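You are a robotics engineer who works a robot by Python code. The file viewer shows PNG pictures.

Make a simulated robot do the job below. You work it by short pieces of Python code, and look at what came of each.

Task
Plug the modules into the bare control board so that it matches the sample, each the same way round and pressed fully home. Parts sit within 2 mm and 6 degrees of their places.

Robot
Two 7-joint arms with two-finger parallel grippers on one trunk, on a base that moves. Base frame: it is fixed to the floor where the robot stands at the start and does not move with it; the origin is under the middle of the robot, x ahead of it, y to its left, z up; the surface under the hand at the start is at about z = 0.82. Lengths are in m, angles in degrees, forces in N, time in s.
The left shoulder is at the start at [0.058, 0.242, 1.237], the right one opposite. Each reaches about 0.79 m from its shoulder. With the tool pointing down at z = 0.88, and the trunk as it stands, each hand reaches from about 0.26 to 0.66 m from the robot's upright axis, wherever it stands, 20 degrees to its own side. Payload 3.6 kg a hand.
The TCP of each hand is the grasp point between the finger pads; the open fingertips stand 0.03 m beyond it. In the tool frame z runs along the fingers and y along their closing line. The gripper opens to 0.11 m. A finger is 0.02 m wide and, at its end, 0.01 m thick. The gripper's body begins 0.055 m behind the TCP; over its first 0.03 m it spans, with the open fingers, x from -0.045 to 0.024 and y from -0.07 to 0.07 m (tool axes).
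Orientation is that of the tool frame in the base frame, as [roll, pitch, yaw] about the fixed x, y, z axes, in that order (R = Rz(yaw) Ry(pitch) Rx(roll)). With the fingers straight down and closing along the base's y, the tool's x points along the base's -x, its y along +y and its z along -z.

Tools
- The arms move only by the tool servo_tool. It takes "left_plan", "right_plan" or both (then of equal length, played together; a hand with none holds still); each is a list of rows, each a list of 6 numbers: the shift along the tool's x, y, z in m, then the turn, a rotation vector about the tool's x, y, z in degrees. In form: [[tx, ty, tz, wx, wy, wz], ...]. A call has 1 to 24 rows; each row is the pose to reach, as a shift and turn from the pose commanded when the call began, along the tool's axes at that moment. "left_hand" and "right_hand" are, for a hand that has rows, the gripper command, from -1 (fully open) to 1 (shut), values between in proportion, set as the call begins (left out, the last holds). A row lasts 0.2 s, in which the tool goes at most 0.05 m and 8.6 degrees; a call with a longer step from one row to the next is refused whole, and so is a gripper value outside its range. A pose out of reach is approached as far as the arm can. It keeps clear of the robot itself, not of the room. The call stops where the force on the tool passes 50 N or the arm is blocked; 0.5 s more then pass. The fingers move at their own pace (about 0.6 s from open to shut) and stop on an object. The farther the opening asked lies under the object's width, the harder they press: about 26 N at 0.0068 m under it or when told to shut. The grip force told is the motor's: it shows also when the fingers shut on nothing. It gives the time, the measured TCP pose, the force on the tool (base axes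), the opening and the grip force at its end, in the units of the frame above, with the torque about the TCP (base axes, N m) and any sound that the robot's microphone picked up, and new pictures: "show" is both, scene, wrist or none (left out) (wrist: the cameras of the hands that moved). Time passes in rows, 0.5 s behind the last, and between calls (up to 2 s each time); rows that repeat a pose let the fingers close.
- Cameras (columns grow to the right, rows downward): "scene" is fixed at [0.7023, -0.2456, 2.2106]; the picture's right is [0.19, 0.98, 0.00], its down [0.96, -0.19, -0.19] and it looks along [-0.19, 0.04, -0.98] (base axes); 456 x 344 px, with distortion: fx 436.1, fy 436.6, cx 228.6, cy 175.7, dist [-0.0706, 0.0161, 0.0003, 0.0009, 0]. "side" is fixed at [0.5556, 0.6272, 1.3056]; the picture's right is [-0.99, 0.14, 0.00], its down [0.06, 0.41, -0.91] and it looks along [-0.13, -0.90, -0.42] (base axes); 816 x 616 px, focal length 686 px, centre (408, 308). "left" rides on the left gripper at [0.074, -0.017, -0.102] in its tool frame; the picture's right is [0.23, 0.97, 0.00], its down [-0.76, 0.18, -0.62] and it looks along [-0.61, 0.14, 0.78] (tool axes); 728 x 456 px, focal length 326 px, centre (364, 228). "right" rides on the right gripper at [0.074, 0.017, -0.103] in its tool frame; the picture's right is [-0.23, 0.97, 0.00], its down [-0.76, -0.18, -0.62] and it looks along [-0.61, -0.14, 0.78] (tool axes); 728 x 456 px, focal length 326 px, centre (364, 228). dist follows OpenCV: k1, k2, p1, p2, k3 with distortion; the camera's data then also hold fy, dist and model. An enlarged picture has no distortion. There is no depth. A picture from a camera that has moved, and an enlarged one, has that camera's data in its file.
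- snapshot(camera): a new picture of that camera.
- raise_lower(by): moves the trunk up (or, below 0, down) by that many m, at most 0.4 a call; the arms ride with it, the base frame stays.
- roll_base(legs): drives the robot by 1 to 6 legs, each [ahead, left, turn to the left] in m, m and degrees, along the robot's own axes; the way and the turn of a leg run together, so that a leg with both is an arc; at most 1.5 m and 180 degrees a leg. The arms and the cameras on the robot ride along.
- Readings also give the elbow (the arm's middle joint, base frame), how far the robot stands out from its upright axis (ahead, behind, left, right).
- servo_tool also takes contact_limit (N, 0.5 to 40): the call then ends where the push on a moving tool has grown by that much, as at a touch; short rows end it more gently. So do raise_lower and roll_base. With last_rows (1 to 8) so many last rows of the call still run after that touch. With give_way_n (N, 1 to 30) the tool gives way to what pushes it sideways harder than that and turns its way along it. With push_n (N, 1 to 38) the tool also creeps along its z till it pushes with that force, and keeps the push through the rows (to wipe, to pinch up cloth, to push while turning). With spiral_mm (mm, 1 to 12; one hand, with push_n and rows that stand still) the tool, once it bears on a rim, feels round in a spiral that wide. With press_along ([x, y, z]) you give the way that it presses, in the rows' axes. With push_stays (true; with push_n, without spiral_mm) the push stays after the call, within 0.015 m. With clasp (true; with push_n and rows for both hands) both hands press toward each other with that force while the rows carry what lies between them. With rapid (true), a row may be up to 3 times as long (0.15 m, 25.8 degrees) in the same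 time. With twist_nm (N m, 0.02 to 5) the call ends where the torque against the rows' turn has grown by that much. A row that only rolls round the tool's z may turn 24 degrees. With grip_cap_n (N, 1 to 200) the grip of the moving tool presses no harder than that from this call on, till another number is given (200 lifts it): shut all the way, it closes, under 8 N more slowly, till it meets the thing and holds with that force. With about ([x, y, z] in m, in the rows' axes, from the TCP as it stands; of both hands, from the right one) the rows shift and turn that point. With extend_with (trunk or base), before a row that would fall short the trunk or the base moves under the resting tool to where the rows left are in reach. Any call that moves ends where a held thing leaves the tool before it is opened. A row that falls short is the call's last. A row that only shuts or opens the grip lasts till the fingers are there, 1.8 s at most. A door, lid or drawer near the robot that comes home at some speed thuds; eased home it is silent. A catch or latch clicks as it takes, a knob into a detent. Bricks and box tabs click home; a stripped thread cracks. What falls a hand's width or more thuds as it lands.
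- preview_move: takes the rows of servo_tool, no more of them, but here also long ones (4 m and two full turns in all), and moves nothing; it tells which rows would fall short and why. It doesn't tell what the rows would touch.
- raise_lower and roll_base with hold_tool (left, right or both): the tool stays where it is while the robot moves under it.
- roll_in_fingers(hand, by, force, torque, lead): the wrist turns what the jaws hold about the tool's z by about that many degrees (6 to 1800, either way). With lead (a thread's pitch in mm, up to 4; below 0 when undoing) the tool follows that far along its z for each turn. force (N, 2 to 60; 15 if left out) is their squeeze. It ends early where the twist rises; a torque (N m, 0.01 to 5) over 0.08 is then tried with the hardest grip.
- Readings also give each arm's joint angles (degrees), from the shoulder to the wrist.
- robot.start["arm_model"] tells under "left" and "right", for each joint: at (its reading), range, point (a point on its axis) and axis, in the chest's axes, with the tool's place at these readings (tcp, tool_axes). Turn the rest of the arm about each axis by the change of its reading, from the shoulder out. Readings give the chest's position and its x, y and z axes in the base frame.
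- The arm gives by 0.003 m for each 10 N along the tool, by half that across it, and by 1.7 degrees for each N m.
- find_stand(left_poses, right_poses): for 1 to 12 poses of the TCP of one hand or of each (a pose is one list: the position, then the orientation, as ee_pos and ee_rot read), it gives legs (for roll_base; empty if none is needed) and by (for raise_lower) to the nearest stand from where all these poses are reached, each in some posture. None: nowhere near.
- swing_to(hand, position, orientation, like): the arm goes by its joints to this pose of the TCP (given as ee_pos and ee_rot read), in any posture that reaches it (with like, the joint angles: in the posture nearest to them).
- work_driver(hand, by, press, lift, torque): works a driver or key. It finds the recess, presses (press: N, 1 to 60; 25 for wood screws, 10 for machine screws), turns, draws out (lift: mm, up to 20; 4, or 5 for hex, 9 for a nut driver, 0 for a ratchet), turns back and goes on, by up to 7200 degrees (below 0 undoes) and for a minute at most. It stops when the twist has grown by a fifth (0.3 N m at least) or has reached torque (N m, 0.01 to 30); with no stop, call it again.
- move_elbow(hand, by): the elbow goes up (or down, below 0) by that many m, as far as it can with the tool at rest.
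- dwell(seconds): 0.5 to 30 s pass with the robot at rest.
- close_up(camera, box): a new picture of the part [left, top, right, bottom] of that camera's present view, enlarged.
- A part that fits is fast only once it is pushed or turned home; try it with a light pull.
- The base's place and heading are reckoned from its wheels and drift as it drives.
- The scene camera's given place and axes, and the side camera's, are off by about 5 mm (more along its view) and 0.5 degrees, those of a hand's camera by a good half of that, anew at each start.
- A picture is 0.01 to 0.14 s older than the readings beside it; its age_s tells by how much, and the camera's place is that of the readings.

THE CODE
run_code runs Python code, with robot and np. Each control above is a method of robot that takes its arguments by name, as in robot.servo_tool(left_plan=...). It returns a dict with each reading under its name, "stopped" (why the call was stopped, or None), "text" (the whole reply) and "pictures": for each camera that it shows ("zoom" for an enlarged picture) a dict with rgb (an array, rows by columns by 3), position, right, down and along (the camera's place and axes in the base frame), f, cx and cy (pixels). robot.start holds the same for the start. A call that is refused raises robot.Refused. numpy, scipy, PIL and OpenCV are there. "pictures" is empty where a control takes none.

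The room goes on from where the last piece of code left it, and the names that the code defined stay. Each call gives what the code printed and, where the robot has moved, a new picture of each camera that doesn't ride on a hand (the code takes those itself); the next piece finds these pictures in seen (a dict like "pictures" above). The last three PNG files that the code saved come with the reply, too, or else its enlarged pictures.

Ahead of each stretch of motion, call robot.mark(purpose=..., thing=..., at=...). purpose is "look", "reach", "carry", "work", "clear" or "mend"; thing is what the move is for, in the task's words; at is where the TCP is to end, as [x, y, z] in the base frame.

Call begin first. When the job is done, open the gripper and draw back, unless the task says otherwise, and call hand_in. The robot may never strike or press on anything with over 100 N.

Request:
begin()

```text
The code runs in /workdir/runs/start0.
time_s: 0.0
left_ee_pos: [0.4704, 0.056, 1.1699]
left_ee_rot: [180.0, 0.0, -179.9]
left_contact_force: [-0.4, -0.2, 0.1]
left_torque: [0.03, -0.01, -0.01]
left_gripper_width: 0.1101
left_finger_force: 0.1
left_joint angles: [112.9, 19.1, -90.4, 88.8, 145.3, -117.4, 109.8]
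left_elbow: [0.3507, 0.3137, 1.3263]
right_ee_pos: [0.4169, -0.389, 1.0626]
right_ee_rot: [-179.9, 0.0, -179.9]
right_contact_force: [-0.2, 0.2, 0.0]
right_torque: [0.0, 0.02, -0.01]
right_gripper_width: 0.1095
right_finger_force: 0.0
right_joint angles: [72.1, 73.0, -58.9, 111.3, 130.0, -124.5, 79.6]
right_elbow: [0.1685, -0.5318, 1.2037]
trunk travel left (down, up): [-0.352, 0.411]
robot x, y, heading: [-0.0018, 0.0003, 0.2]
stands out: [0.527, 0.27, 0.376, 0.604]
chest position: [0.0378, -0.0002, 1.2394]
chest axes: [[0.9945, 0.0, -0.105], [0.0, 1.0, 0.0002], [0.105, -0.0002, 0.9945]]
at 0 s; pictures: scene, side
```

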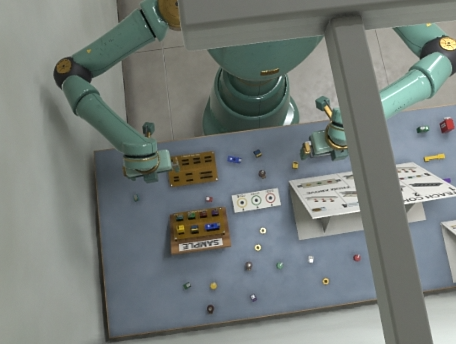

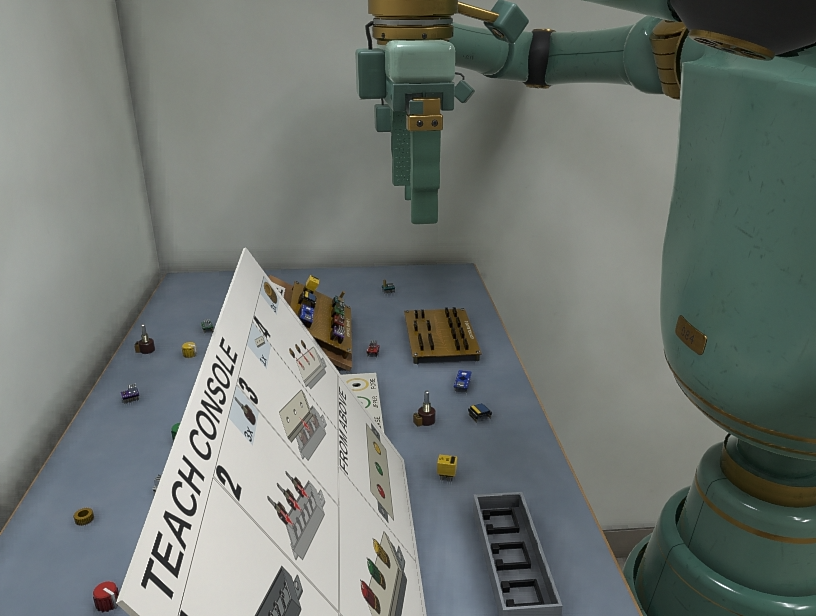

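```python
from PIL import Image
import cv2, os
print(robot.start.keys())
print(robot.start['arm_model'])
def save(p,name,scale=1):
    im=Image.fromarray(p['rgb'] if isinstance(p,dict) else p)
    if scale!=1: im=im.resize((int(im.width*scale),int(im.height*scale)),Image.LANCZOS)
    im.save(name)
r=robot.close_up(camera='scene',box=[110,120,350,330]); 
print(r['text']); p=r['pictures']['zoom']; print({k:v for k,v in p.items() if k!='rgb'},p['rgb'].shape)
save(p,'a.png')
r=robot.snapshot(camera='right'); pr0=r['pictures']['right']; save(pr0,'b.png')
r=robot.snapshot(camera='left'); pl0=r['pictures']['left']; save(pl0,'c.png')
print({k:v for k,v in pr0.items() if k!='rgb'})
```

```text
dict_keys(['stopped', 'text', 'time_s', 'left_ee_pos', 'left_ee_rot', 'left_contact_force', 'left_torque', 'left_gripper_width', 'left_finger_force', 'left_joint angles', 'left_elbow', 'right_ee_pos', 'right_ee_rot', 'right_contact_force', 'right_torque', 'right_gripper_width', 'right_finger_force', 'right_joint angles', 'right_elbow', 'trunk travel left (down, up)', 'robot x, y, heading', 'stands out', 'chest position', 'chest axes', 'pictures', 'arm_model'])
{'left': {'at': [112.88, 19.14, -90.4, 88.8, 145.34, -117.38, 109.84], 'range': [[-66.0, 170.0], [-23.0, 147.0], [-147.0, 147.0], [2.0, 144.0], [-164.0, 164.0], [-164.0, 164.0], [-172.0, 172.0]], 'point': [[0.0194, 0.1739, 0.0002], [0.0194, 0.2419, 0.0002], [0.1008, 0.2726, 0.0346], [0.2998, 0.3167, 0.1184], [0.3547, 0.2404, 0.141], [0.4179, 0.0568, 0.1663], [0.4237, 0.0568, 0.1116]], 'axis': [[0.0, -1.0, 0.0002], [-0.3893, 0.0002, 0.9211], [-0.8702, -0.3279, -0.3677], [0.3872, 0.0064, -0.922], [-0.3229, 0.9376, -0.1291], [-0.8626, 0.2932, 0.4124], [-0.1044, 0.0, 0.9945]], 'slides': [False, False, False, False, False, False, False],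 'tcp': [0.4378, 0.0568, -0.0227], 'tool_axes': [[-0.9945, -0.0008, -0.1044], [-0.0008, 1.0, 0.0], [0.1044, 0.0, -0.9945]]}, 'right': {'at': [72.09, 73.0, -58.9, 111.27, 130.01, -124.47, 79.56], 'range': [[-66.0, 170.0], [-23.0, 147.0], [-147.0, 147.0], [2.0, 144.0], [-164.0, 164.0], [-164.0, 164.0], [-172.0, 172.0]], 'point': [[0.0194, -0.1735, 0.0002], [0.0194, -0.2415, 0.0003], [0.0454, -0.331, -0.0081], [0.1335, -0.5326, -0.0207], [0.2223, -0.5024, 0.003], [0.3737, -0.3888, 0.0532], [0.3794, -0.3889, -0.0015]], 'axis': [[0.0, -1.0, 0.0002], [-0.3071, -0.0001, -0.9517], [0.2782, -0.9563, -0.0897], [-0.2071, -0.1509, 0.9666], [0.7731, 0.5802, 0.2562], [0.8996, -0.1566, -0.4077], [0.1051, -0.0012, -0.9945]], 'slides': [False, False, False, False, False, False, False], 'tcp': [0.3936, -0.3891, -0.1358], 'tool_axes': [[-0.9945, -0.001, -0.1051], [-0.0008, 1.0, -0.0013], [0.1051, -0.0012, -0.9945]]}}
1.63 times; it has an f, cx and cy of its own
{'position': array([ 0.7023, -0.2456,  2.2106]), 'right': array([0.1942, 0.981 , 0.    ]), 'down': array([ 0.9624, -0.1906, -0.1934]), 'along': array([-0.1897,  0.0376, -0.9811]), 'f': 712.5, 'cx': 225.7, 'cy': 91.4, 'age_s': 0.078} (347, 456, 3)
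{'position': array([ 0.3419, -0.3734,  1.1643]), 'right': array([ 0.2281,  0.9737, -0.0013]), 'down': array([ 0.7617, -0.1776,  0.6231]), 'along': array([ 0.6065, -0.1431, -0.7821]), 'f': 325.7, 'cx': 364.0, 'cy': 228.0, 'age_s': 0.088}
at 0 s; pictures: a.png, b.png, c.png
```

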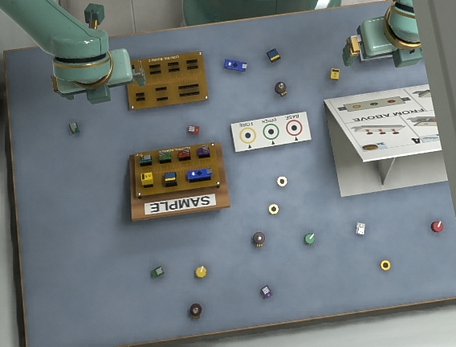

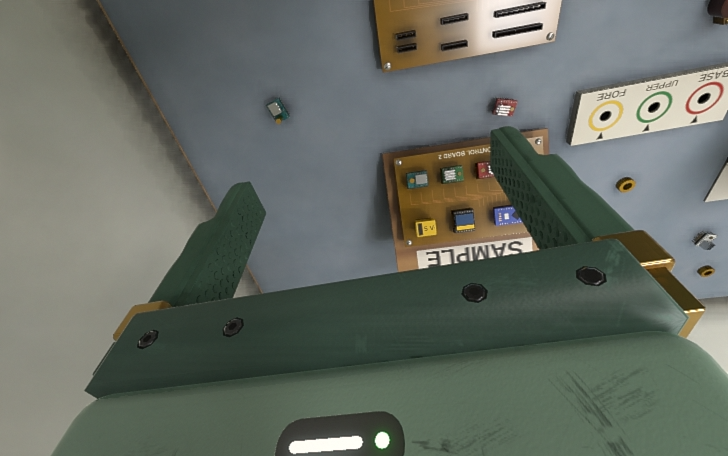

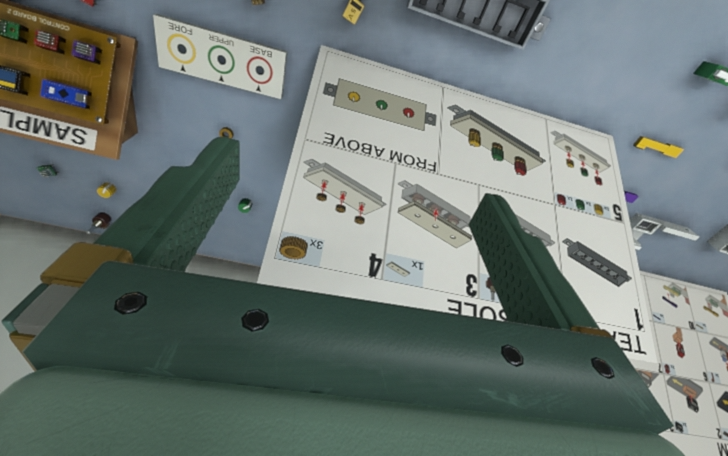

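```python
def zoom(cam,box):
    r=robot.close_up(camera=cam,box=[float(b) for b in box]); p=r['pictures']['zoom']; p['text']=r['text']; return p
zs=zoom('scene',[160,200,236,257]); save(zs,'a.png',2); print(zs['text'])
zb=zoom('scene',[156,140,232,197]); save(zb,'b.png',2)
zr=zoom('right',[385,140,545,240]); save(zr,'c.png',1.5); print(zr['text'])
```

```text
5.97 times; it has an f, cx and cy of its own
4.55 times; it has an f, cx and cy of its own
at 0 s; pictures: a.png, b.png, c.png
```

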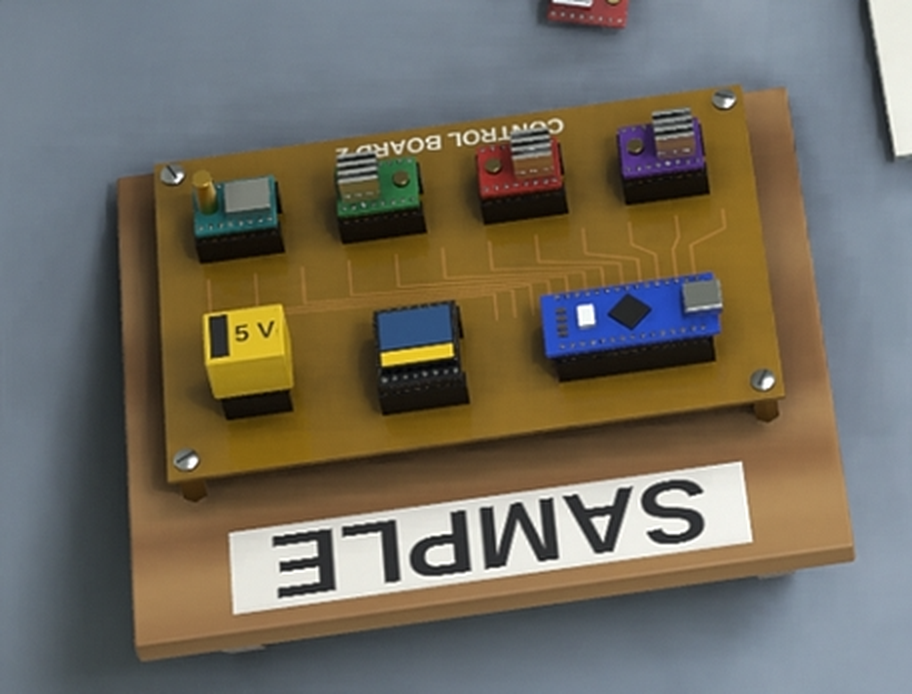

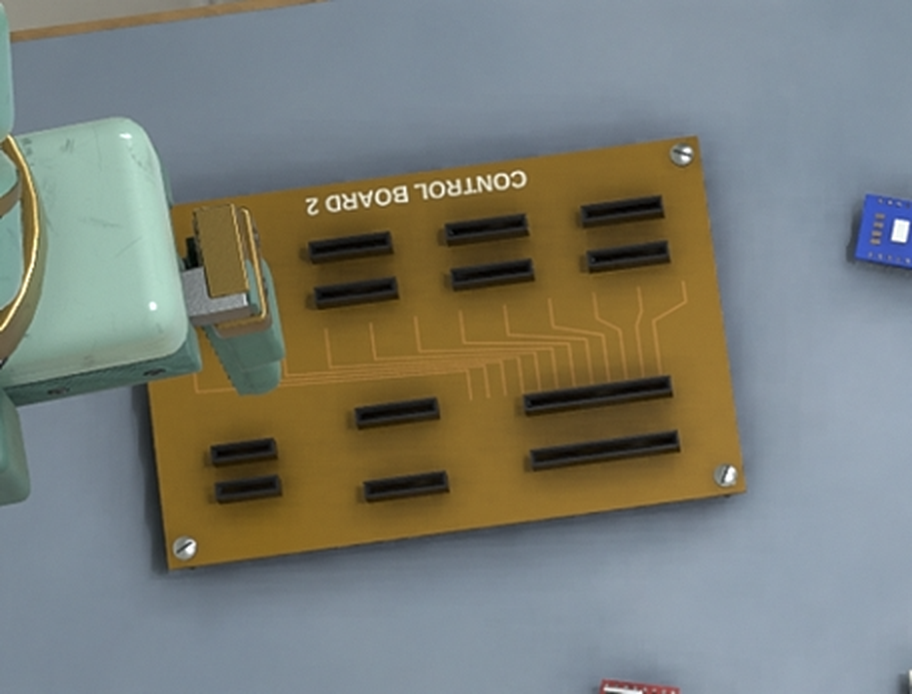

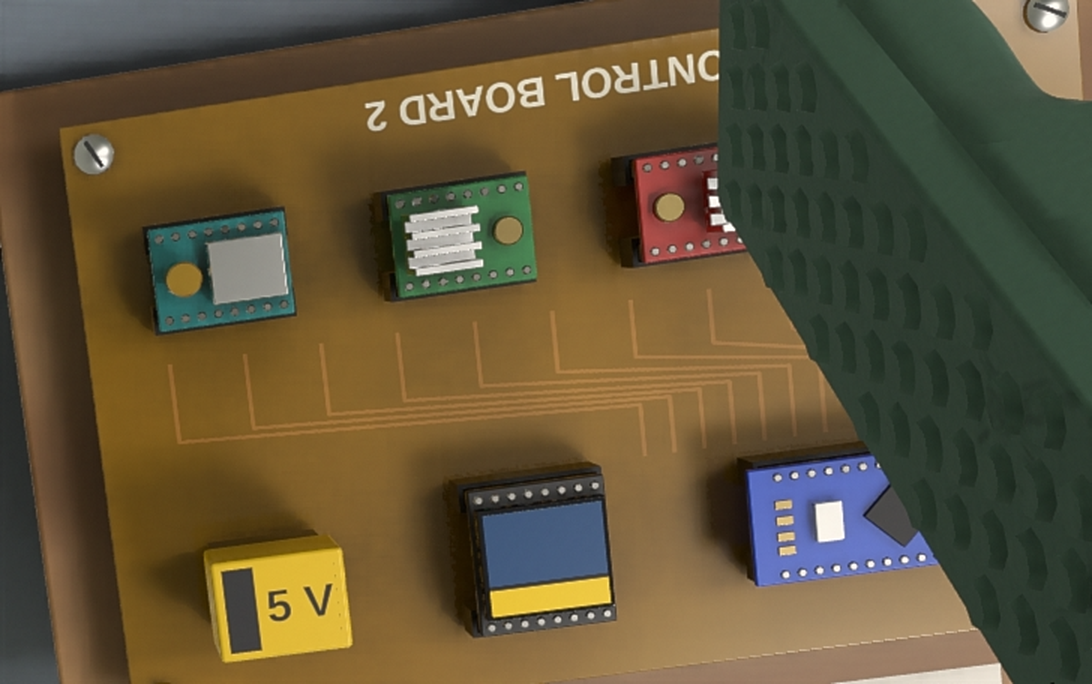

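```python
cands={'teal':(136,198),'red':(209,199),'blue':(234,160),'disp':(257,153),'relay':(296,165),'green':(187,286),'purple':(253,298),'white':(311,259)}
Z={}
tiles=[]
for k,(u,v) in cands.items():
    Z[k]=zoom('scene',[u-38,v-28.5,u+38,v+28.5])
    im=Z[k]['rgb']; h,w=im.shape[:2]
    t=cv2.resize(im[h//2-70:h//2+70,w//2-70:w//2+70],(420,420),interpolation=cv2.INTER_CUBIC)
    tiles.append(t)
save(np.vstack([np.hstack(tiles[:4]),np.hstack(tiles[4:])]),'a.png')
save(zoom('scene',[300,90,456,300]),'b.png',2)
save(zoom('side',[260,250,520,490]),'c.png',1.5)
```

```text
at 0 s; pictures: a.png, b.png, c.png
```

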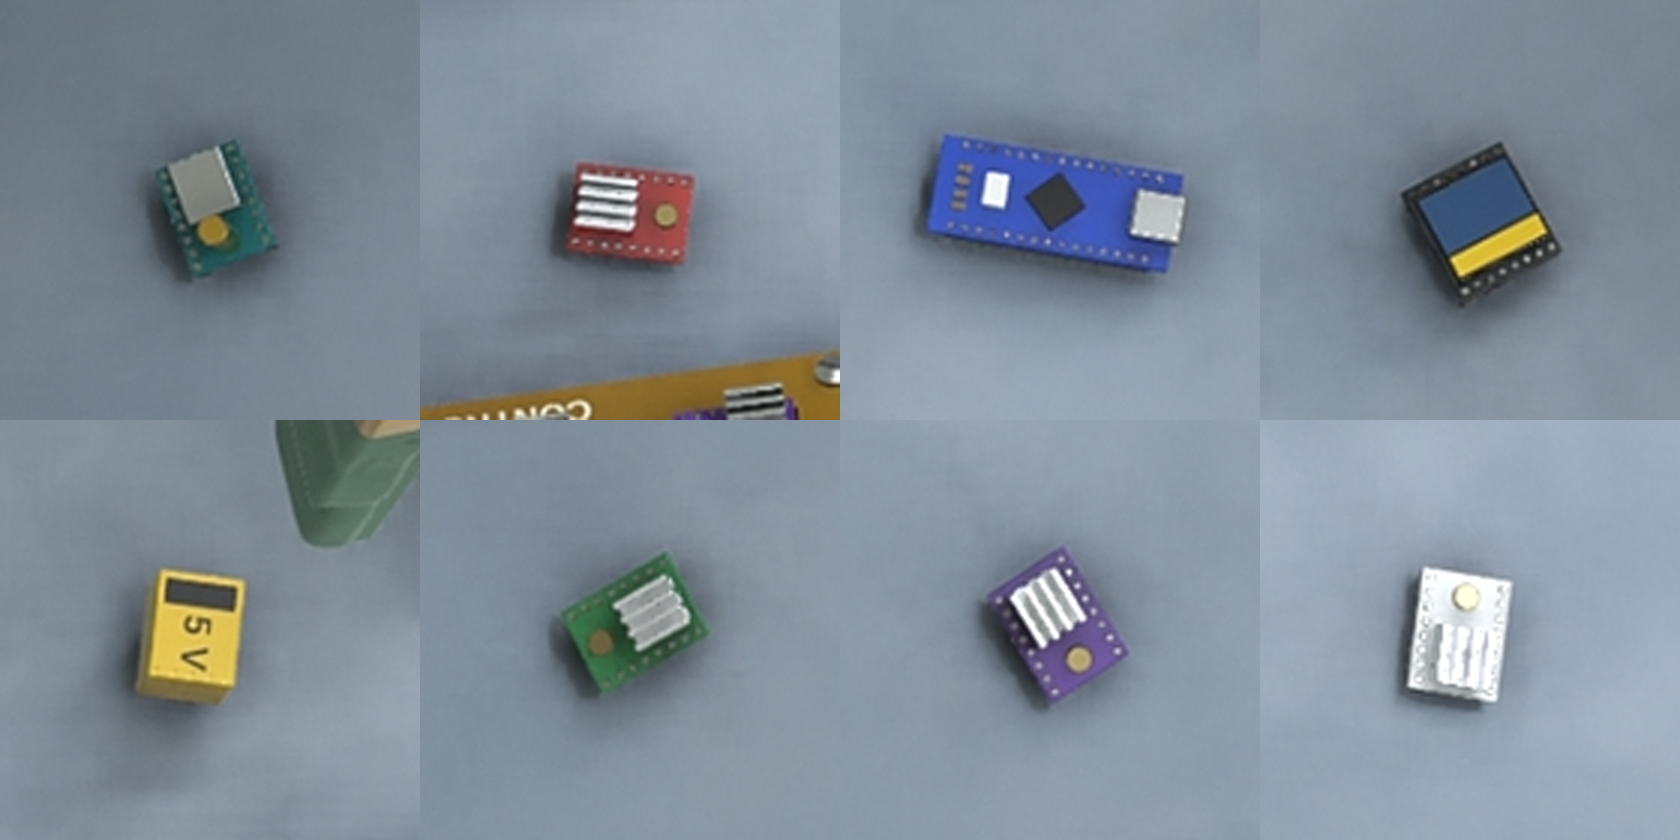

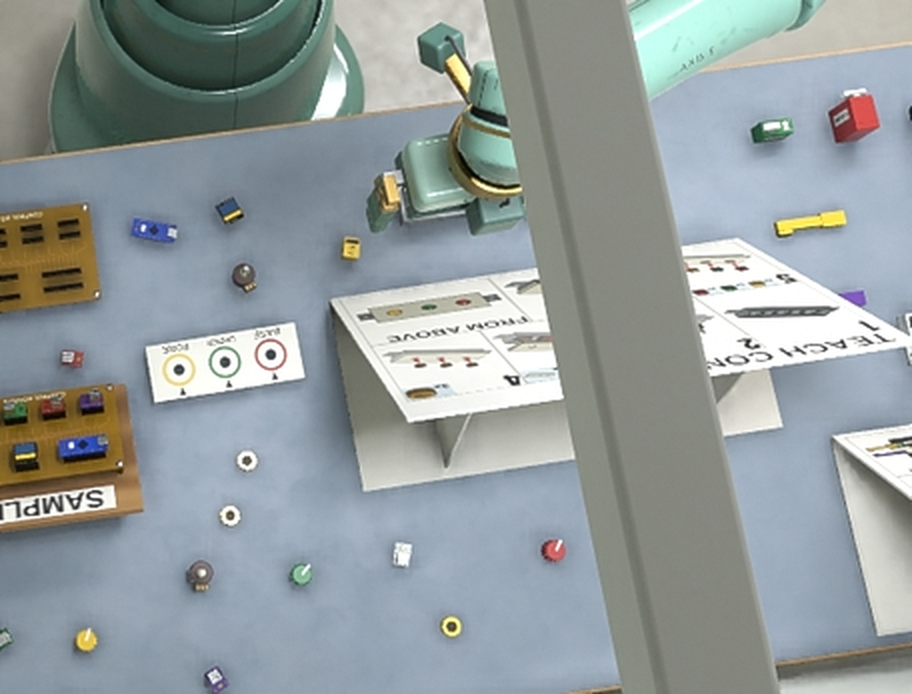

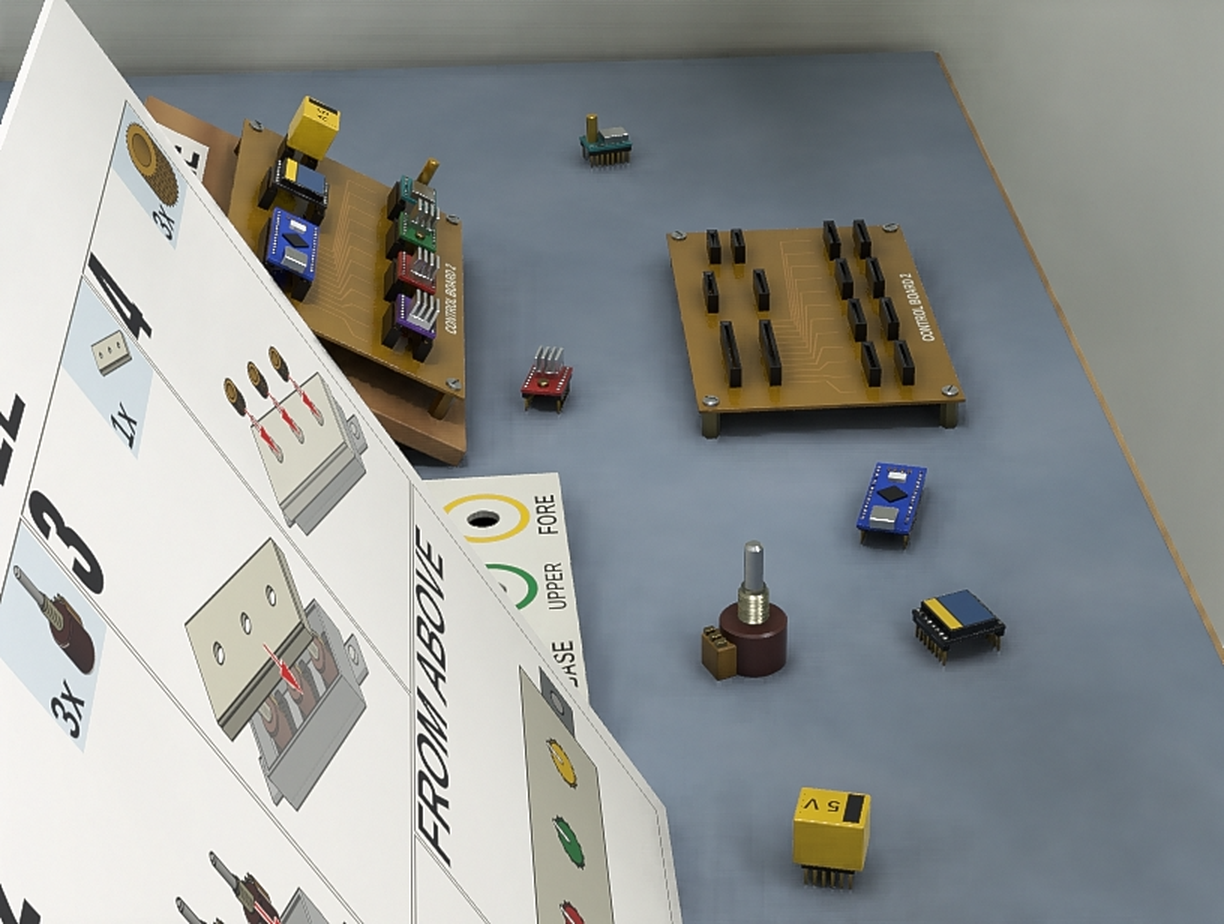

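```python
S={}
S['board']=zoom('side',[375,283,511,385]); save(S['board'],'a.png',1.5)
S['near']=zoom('side',[400,360,536,462]); save(S['near'],'b.png',1.5)
S['samp']=zoom('side',[270,265,406,367]); save(S['samp'],'c.png',1.5)
print(S['board']['text'])
```

```text
6.00 times; it has an f, cx and cy of its own
at 0 s; pictures: a.png, b.png, c.png
```

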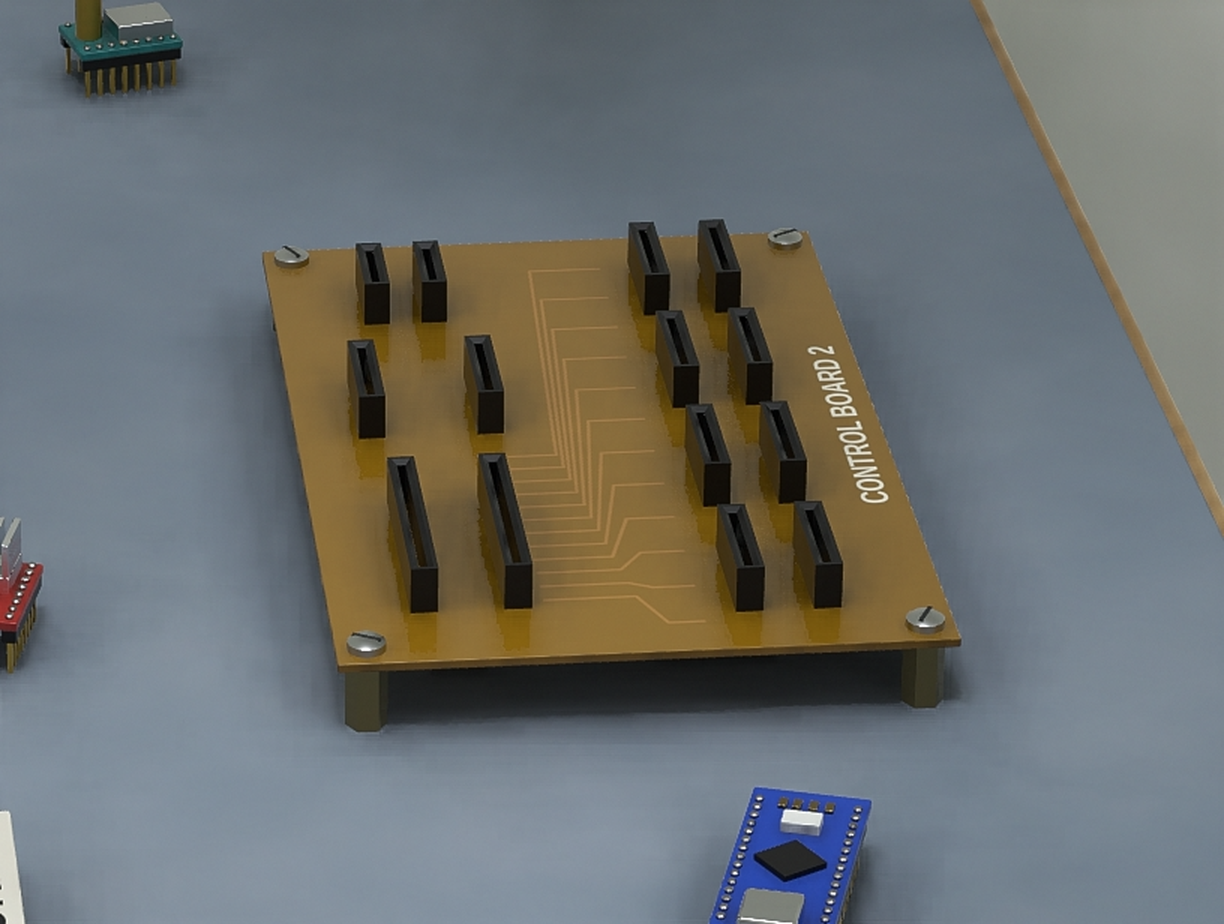

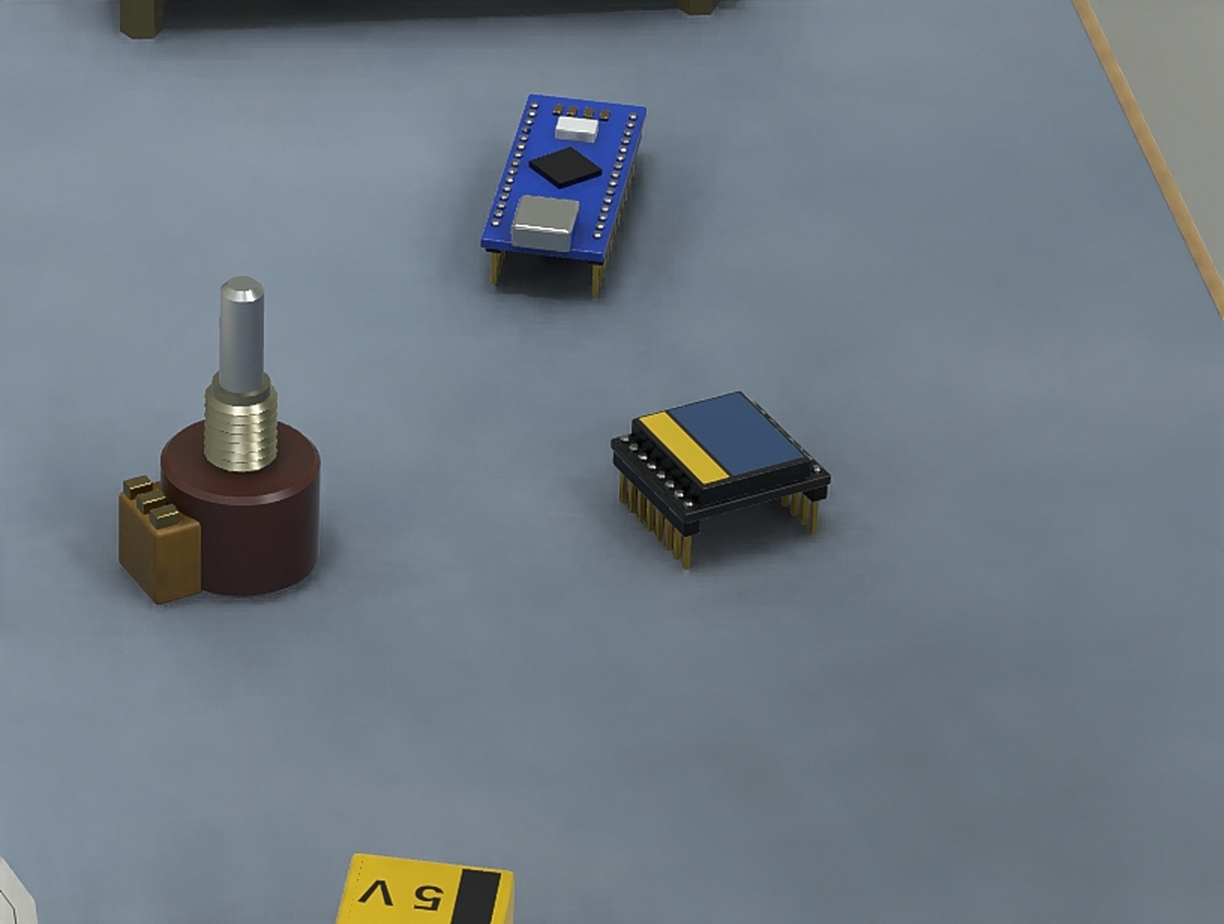

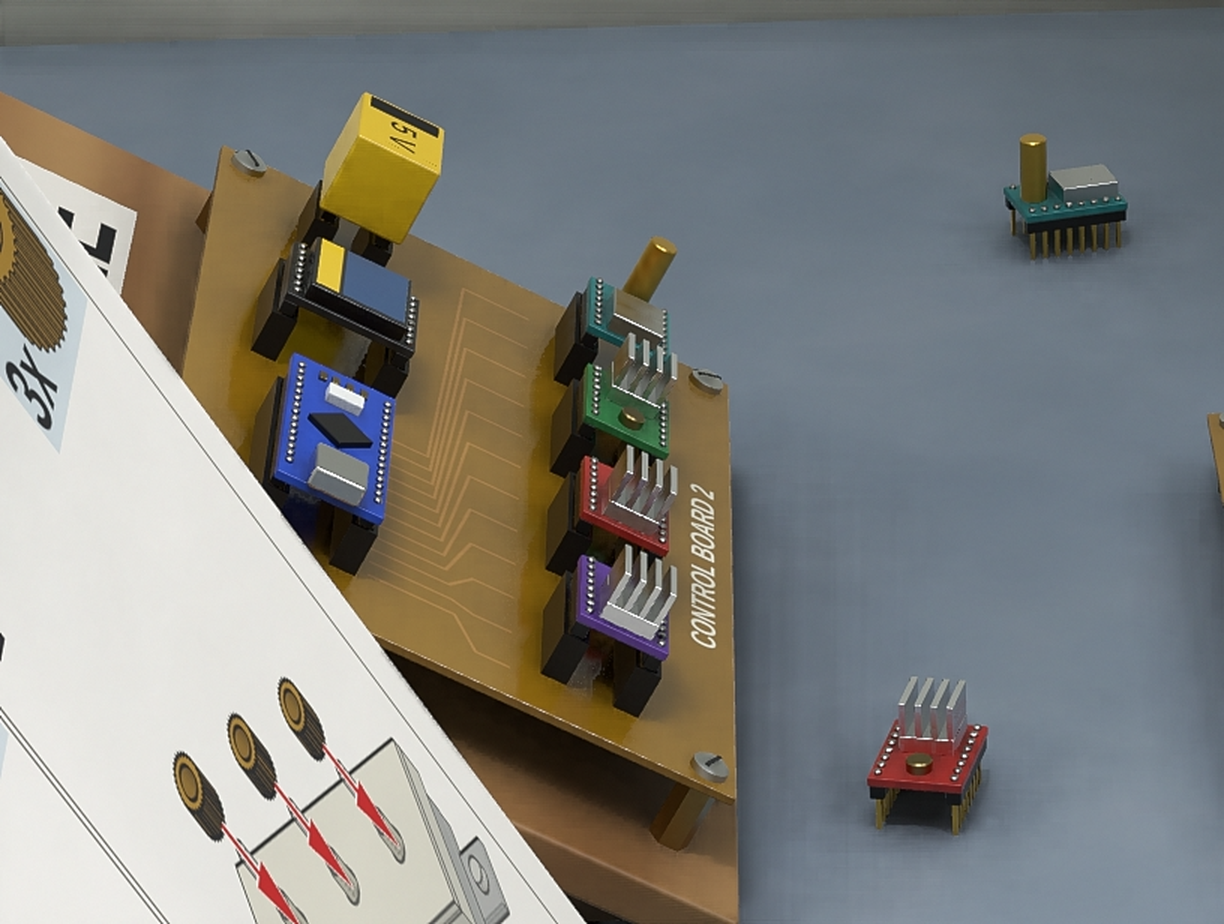

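```python
from scipy.spatial.transform import Rotation as Rot
from scipy.optimize import least_squares
np.set_printoptions(precision=4,suppress=True,linewidth=150)
def ray(p,u,v):
    d=p['right']*(u-p['cx'])/p['f']+p['down']*(v-p['cy'])/p['f']+p['along']; return d/np.linalg.norm(d)
def onz(p,u,v,z):
    d=ray(p,u,v); return p['position']+d*(z-p['position'][2])/d[2]
def proj(p,X):
    d=np.atleast_2d(X)-p['position']; z=d@p['along']
    return np.c_[p['cx']+p['f']*(d@p['right'])/z,p['cy']+p['f']*(d@p['down'])/z]
def tri(obs):
    A=np.zeros((3,3));b=np.zeros(3)
    for p,u,v in obs:
        d=ray(p,u,v);M=np.eye(3)-np.outer(d,d);A+=M;b+=M@p['position']
    X=np.linalg.solve(A,b)
    return X,[round(1000*np.linalg.norm(np.cross(X-p['position'],ray(p,u,v))),2) for p,u,v in obs]
sb=S['board']
for a,b in [((682,154),(925,619)),((726,475),(366,642)),((185,548),(291,256))]:
    print(tri([(zb,a[0]/2,a[1]/2),(sb,b[0]/1.5,b[1]/1.5)]))
for k,p in Z.items():
    h,w=p['rgb'].shape[:2]
    print(k,onz(p,w/2,h/2,0.83))
R0={}
R0['bl']=zoom('right',[365,0,486,76]); R0['br']=zoom('right',[455,0,576,76])
save(R0['bl'],'a.png',1.5); save(R0['br'],'b.png',1.5)
save(zoom('scene',[380,100,456,200]),'c.png',2)
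print({k:v for k,v in R0['bl'].items() if k!='rgb'})
```

```text
(array([ 0.34  , -0.2271,  0.8326]), [np.float64(9.69), np.float64(9.69)])
(array([ 0.4299, -0.2329,  0.8326]), [np.float64(9.45), np.float64(9.45)])
(array([ 0.4213, -0.379 ,  0.8329]), [np.float64(9.58), np.float64(9.58)])
teal [ 0.4493 -0.4988  0.83  ]
red [ 0.4978 -0.269   0.83  ]
blue [ 0.3878 -0.1653  0.83  ]
disp [ 0.3793 -0.087   0.83  ]
relay [0.4432 0.0293 0.83  ]
green [ 0.7511 -0.3869  0.83  ]
purple [ 0.826  -0.1934  0.83  ]
white [0.7459 0.0088 0.83  ]
{'position': array([ 0.3419, -0.3734,  1.1643]), 'right': array([ 0.2281,  0.9737, -0.0013]), 'down': array([ 0.7617, -0.1776,  0.6231]), 'along': array([ 0.6065, -0.1431, -0.7821]), 'f': 1954.2, 'cx': -5.0, 'cy': 1368.0, 'age_s': 0.088, 'text': '6.00 times; it has an f, cx and cy of its own'}
at 0 s; pictures: a.png, b.png, c.png
```

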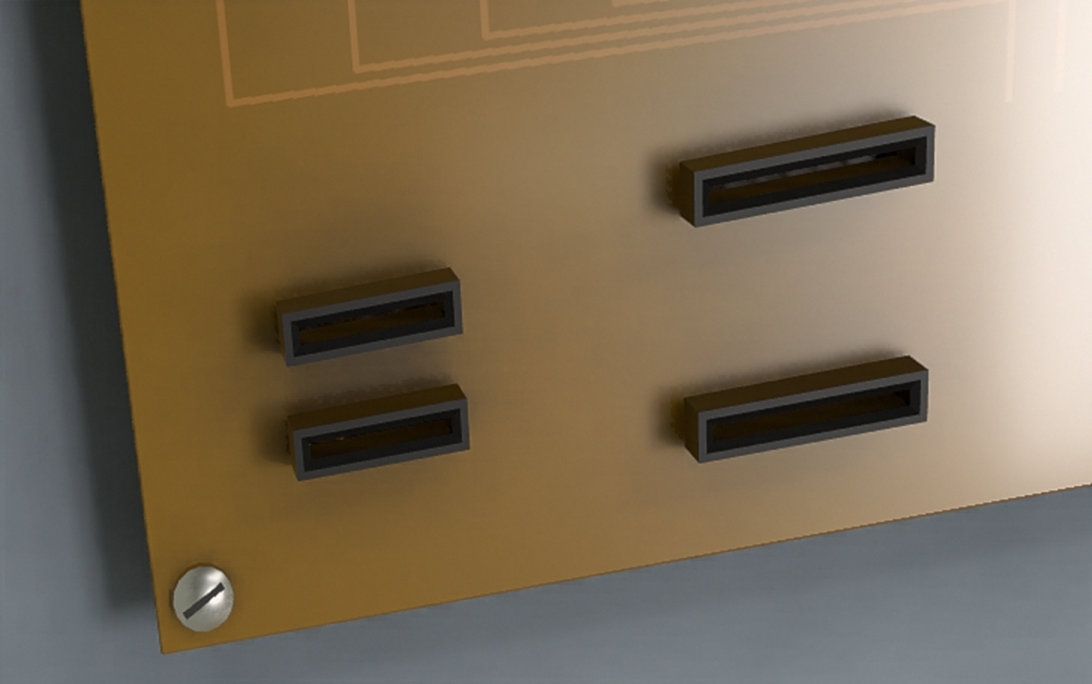

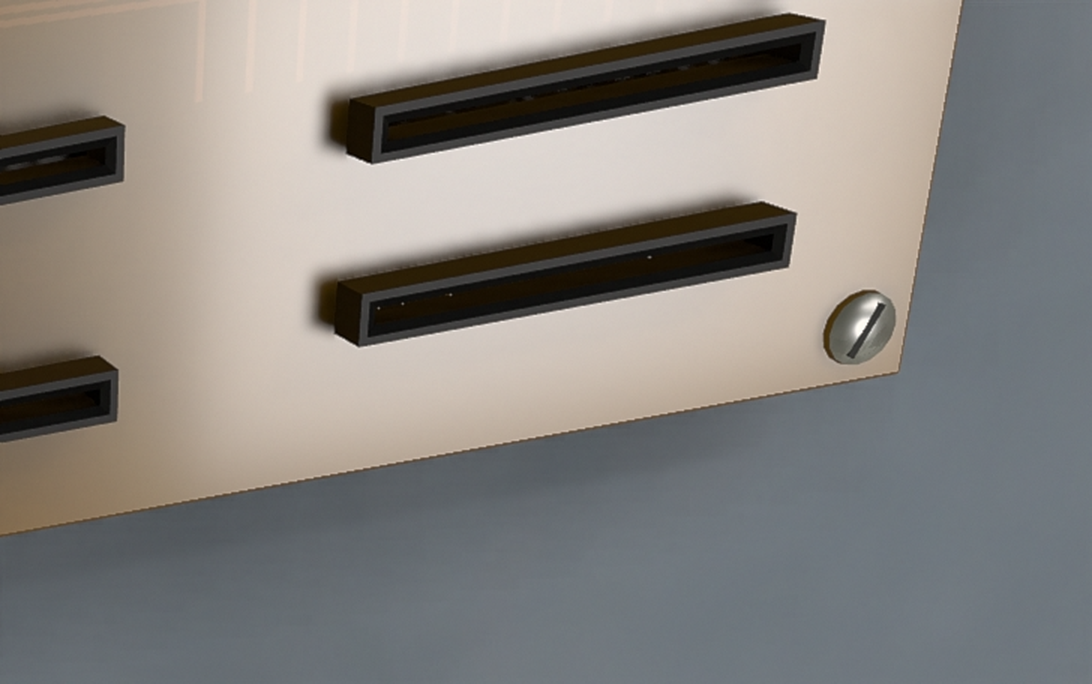

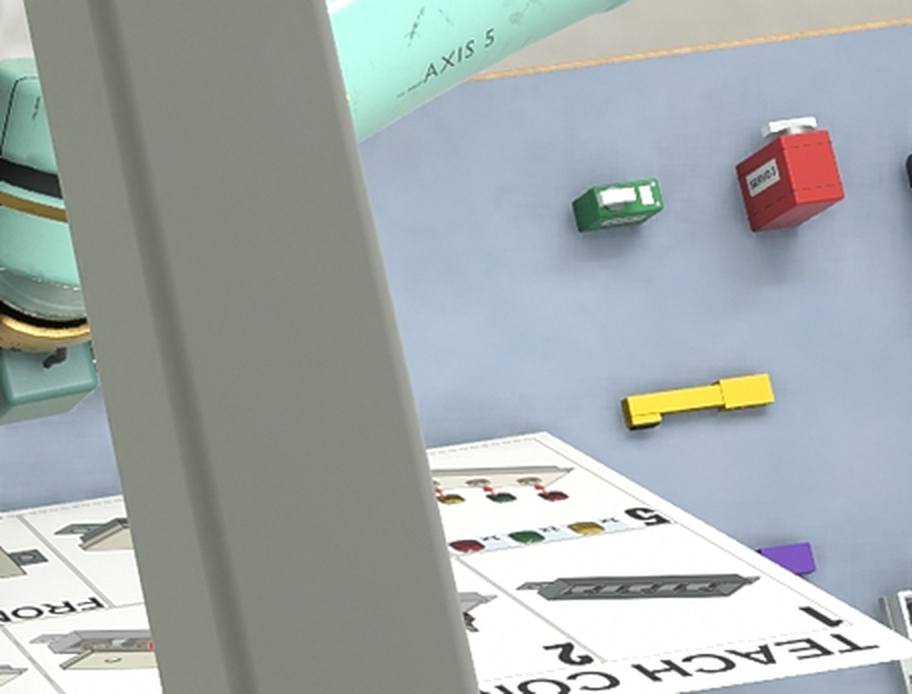

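```python
P={};PR={}
def par(n,v,s=None):
    P[n]=np.atleast_1d(np.array(v,float)); PR[n]=(P[n].copy(),np.ones_like(P[n])*(1e3 if s is None else np.array(s)))
d2r=np.pi/180
par('scene',[0]*6,[.004,.004,.008,.4*d2r,.4*d2r,.4*d2r]); par('side',[0]*6,[.004,.004,.008,.4*d2r,.4*d2r,.4*d2r])
par('right',[0]*6,[.0025,.0025,.004,.25*d2r,.25*d2r,.25*d2r]); par('left',[0]*6,[.0025,.0025,.004,.25*d2r,.25*d2r,.25*d2r])
def orth(p):
    M=np.c_[p['right'],p['down'],p['along']];U,_,Vt=np.linalg.svd(M);return U@Vt
def cor(p,cam=None,Q=None):
    Q=Q or P; cam=cam or p['cam']
    if 'M' not in p: p['M']=orth(p)
    c=Q[cam]
    if p.get('view') in Q: c=c+Q[p['view']]
    M=p['M']; M2=M@cv2.Rodrigues(c[3:].copy())[0]
    q=dict(p); q.update(position=p['position']+M@c[:3],right=M2[:,0],down=M2[:,1],along=M2[:,2]); q.pop('M'); return q
for p in [zs,zb]+list(Z.values()): p['cam']='scene'
for p in S.values(): p['cam']='side'
for p in list(R0.values())+[zr,pr0]: p['cam']='right'; p['view']='v0'
VS=[.0002,.0002,.0002,.05*d2r,.05*d2r,.05*d2r]
par('v0',[0]*6,VS)
par('board',[0.385,-0.305,0.84,86.6*d2r])  # origin: middle, at socket-top height
par('W',[0.0046],.001); par('screw',[0.073,0.045,-0.007]); par('pcb',[0.078,0.05,-0.0085])
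socks={'teal':(-.055,.02,.0127,.0225),'green':(-.018,.02,.0127,.0225),'red':(.018,.02,.0127,.0225),'purple':(.055,.02,.0127,.0225),'relay':(-.055,-.025,.01016,.017),'disp':(-.012,-.025,.02032,.0225),'blue':(.042,-.025,.01524,.04)}
for k,v in socks.items(): par('s_'+k,v,[1,1,.00005,1])
def B(Q,u,v,w=0):
    x,y,z,a=Q['board']; return np.array([x+u*np.cos(a)-v*np.sin(a),y+u*np.sin(a)+v*np.cos(a),z+w])
# row=+1 near the robot; su=+1 toward +y; sv=+1 toward the robot
def SC(k,row,su,sv): return lambda Q:B(Q,Q['s_'+k][0]+su*Q['s_'+k][3]/2,Q['s_'+k][1]+row*Q['s_'+k][2]/2+sv*Q['W'][0]/2)
def SW(su,sv,n='screw'): return lambda Q:B(Q,su*Q[n][0],sv*Q[n][1],Q[n][2])
OBS=[]
def ob(p,fn,uv,sc,sig=1.0): OBS.append((p,fn,np.array(uv,float)/sc,sig))
def quad(p,k,row,pts,order,sc,sig=1.0):
    for uv,(su,sv) in zip(pts,order):
        if uv is not None: ob(p,SC(k,row,su,sv),uv,sc,sig)
o1=[(-1,1),(1,1),(1,-1),(-1,-1)]
quad(R0['bl'],'relay',1,[(283,314),(459,280),(463,332),(288,366)],o1,1.5)
quad(R0['bl'],'relay',-1,[(293,430),(466,398),(470,449),(298,480)],o1,1.5)
quad(R0['bl'],'disp',1,[(694,171),(935,125),(934,181),(695,226)],o1,1.5)
quad(R0['bl'],'disp',-1,[(698,411),(928,369),(927,421),(699,462)],o1,1.5)
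quad(R0['br'],'blue',1,[(375,107),(825,20),(817,78),(371,163)],o1,1.5)
quad(R0['br'],'blue',-1,[(361,293),(797,212),(789,266),(358,347)],o1,1.5)
ob(R0['bl'],SW(-1,-1),(204,600),1.5,2);ob(R0['br'],SW(1,-1),(866,330),1.5,2)
ob(R0['bl'],SW(-1,-1,'pcb'),(163,654),1.5);ob(R0['br'],SW(1,-1,'pcb'),(899,372),1.5)
o2=[(-1,-1),(-1,1),(1,1),(1,-1)]
for k,row,pts in [('relay',-1,[(356,243),(381,243),(389,283),(364,284)]),('relay',1,[(413,241),(438,241),(447,281),(421,282)]),
 ('disp',-1,[(347,341),(373,340),(385,395),(358,396)]),('disp',1,[(464,336),(490,336),(504,390),(477,391)]),
 ('blue',-1,[(387,458),(414,457),(438,567),(410,568)]),('blue',1,[(478,454),(505,453),(532,563),(504,564)]),
 ('teal',-1,[(628,223),(653,222),(670,273),(644,274)]),('teal',1,[(698,220),(723,220),(741,270),(715,271)]),
 ('green',-1,[(655,311),(681,310),(699,365),(672,366)]),('green',1,[(728,308),(754,307),(773,362),(746,363)]),
 ('red',-1,[(685,405),(712,404),(731,463),(704,464)]),('red',1,[(760,402),(787,401),(807,460),(779,461)]),
 ('purple',-1,[(717,505),(744,504),(764,567),(736,568)]),('purple',1,[(793,502),(821,501),(843,564),(815,565)])]:
    quad(sb,k,row,pts,o2,1.5)
for s,uv in [((1,1),(926,614)),((1,-1),(366,638)),((-1,-1),(291,252)),((-1,1),(785,234))]: ob(sb,SW(*s),uv,1.5,2)
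for s,uv in [((1,1),(961,639)),((1,-1),(337,665)),((-1,-1),(262,252)),((-1,1),(808,231))]: ob(sb,SW(*s,'pcb'),uv,1.5)
for k,row,uv in [('green',1,(351,245)),('green',-1,(356,290)),('red',1,(487,227)),('red',-1,(492,272)),('purple',1,(623,209)),('purple',-1,(628,254)),('relay',1,(244,450)),('relay',-1,(248,487)),('disp',1,(398,410)),('disp',-1,(406,484)),('blue',1,(598,394)),('blue',-1,(605,449))]:
    ob(zb,SC(k,row,0,0),uv,2)
for s,uv in [((1,1),(682,153)),((1,-1),(726,474)),((-1,-1),(185,547))]: ob(zb,SW(*s),uv,2)
for s,uv in [((1,1),(698,135)),((1,-1),(747,490)),((-1,-1),(168,570))]: ob(zb,SW(*s,'pcb'),uv,2)
def resid(Q,obs):
    cache={};out=[]
    for p,fn,uv,sig in obs:
        if id(p) not in cache: cache[id(p)]=cor(p,Q=Q)
        out.append((proj(cache[id(p)],fn(Q))[0]-uv)/sig)
    return np.array(out)
SD={}
def solve(names=None,obs=None,show=True):
    names=names or list(P); obs=OBS if obs is None else obs
    idx=np.cumsum([0]+[len(P[n]) for n in names])
    def un(x):
        Q=dict(P)
        for i,n in enumerate(names): Q[n]=x[idx[i]:idx[i+1]]
        return Q
    def f(x):
        Q=un(x); return np.r_[resid(Q,obs).ravel(),np.concatenate([(Q[n]-PR[n][0])/PR[n][1] for n in names])]
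    s=least_squares(f,np.concatenate([P[n] for n in names]),x_scale=1e-3,loss='soft_l1',f_scale=2.5,max_nfev=30)
    P.update(un(s.x.copy())); sd=np.sqrt(np.diag(np.linalg.pinv(s.jac.T@s.jac,rcond=1e-18)))
    for i,n in enumerate(names): SD[n]=sd[idx[i]:idx[i+1]]
    r=resid(P,obs); print('rms',np.sqrt((r**2).mean()).round(2),'max',np.abs(r).max().round(2),np.abs(r).max(1).argmax())
    for n in (names if show is True else show or []): print(n,(P[n]*1000).round(2),'+-',(SD[n]*1000).round(2))
solve()
def rpy(h): return [180.,0.,float((h+360)%360-180)]
for nm,pos,h in [('green',[0.76,-0.387,0.857],-71),('green',[0.76,-0.387,0.857],109),('purple',[0.835,-0.193,0.857],201),('purple',[0.835,-0.193,0.857],21),('relay',[0.452,0.029,0.86],-18),('teal',[0.458,-0.499,0.857],194),('red',[0.507,-0.269,0.857],253)]:
    print(nm,h,robot.find_stand(right_poses=[pos+rpy(h)])['text'])
```

```text
rms 0.31 max 0.97 109
scene [ 0.61 -2.04  1.43  9.29  3.8   1.96] +- [3.72 3.88 4.52 3.25 3.07 3.47]
side [-1.14  3.7  -1.91 -1.21 -2.48  2.33] +- [3.14 3.07 4.08 1.77 2.72 2.15]
right [-1.    1.06 -1.63 -1.99 -0.84 -2.03] +- [2.37 2.28 3.12 3.99 3.6  3.08]
left [ 0.  0. -0.  0.  0.  0.] +- [2.5  2.5  4.   4.36 4.36 4.36]
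v0 [-0.01  0.01 -0.   -0.08 -0.03 -0.08] +- [0.2  0.2  0.2  0.87 0.87 0.86]
board [ 376.33 -294.82  840.01 1510.35] +- [2.74 2.64 2.96 2.97]
W [4.52] +- [0.04]
screw [73.05 44.99 -6.08] +- [0.27 0.21 0.27]
pcb [77.97 49.92 -8.12] +- [0.25 0.18 0.16]
s_teal [-56.23  23.86  12.7   21.65] +- [0.38 0.16 0.05 0.44]
s_green [-19.09  23.84  12.71  22.  ] +- [0.27 0.15 0.05 0.41]
s_red [18.08 23.92 12.7  22.13] +- [0.26 0.15 0.05 0.39]
s_purple [55.12 23.9  12.7  22.15] +- [0.3  0.15 0.05 0.36]
s_relay [-54.06 -27.04  10.16  17.02] +- [0.21 0.16 0.04 0.11]
s_disp [-12.06 -27.01  20.31  22.16] +- [0.15 0.15 0.05 0.12]
s_blue [ 41.94 -26.98  15.23  40.02] +- [0.17 0.15 0.04 0.16]
green -71 legs: [[0.15, -0.075, 0.0], [0.0, 0.0, 15.0]]
by: -0.1
green 109 legs: [[0.15, -0.075, 0.0], [0.0, 0.0, 15.0]]
by: -0.1
purple 201 legs: [[0.15, 0.0, 0.0], [0.0, 0.0, 30.0]]
by: -0.1
purple 21 legs: [[0.15, 0.0, 0.0], [0.0, 0.0, 30.0]]
by: -0.1
relay -18 legs: [[0.075, 0.0, 0.0]]
by: 0.0
teal 194 legs: []
by: -0.1
red 253 legs: []
by: -0.1
at 0 s; pictures: scene, side
```

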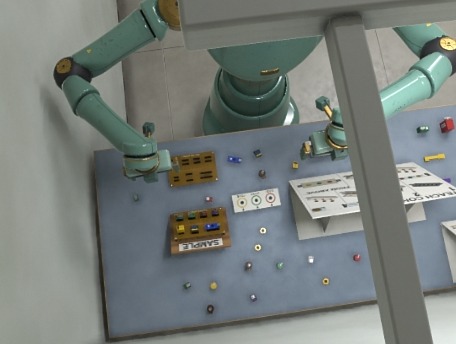

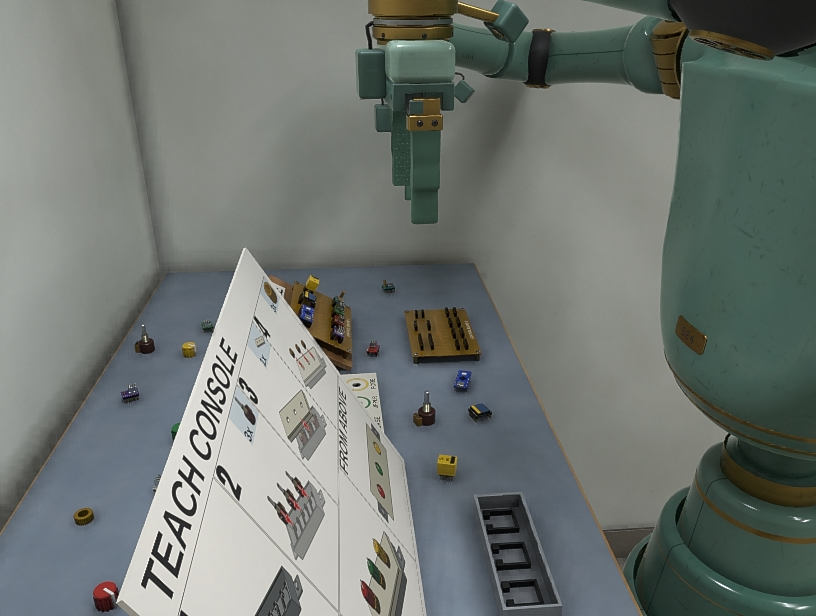

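```python
def zc(cam,u,v,k=6.0):
    W,H={'scene':(456,344),'side':(816,616)}.get(cam,(728,456))
    w,h=W/k/2,H/k/2
    u=min(max(u,w),W-w); v=min(max(v,h),H-h)
    p=zoom(cam,[u-w,v-h,u+w,v+h]); p['cam']=cam; return p
R0['f1']=zc('right',238,208);R0['f2']=zc('right',520,152)
save(R0['f1'],'a.png',1.5);save(R0['f2'],'b.png',1.5)
S['f']=zc('side',412,180); save(S['f'],'c.png',1.5)
```

```text
at 0 s; pictures: a.png, b.png, c.png
```

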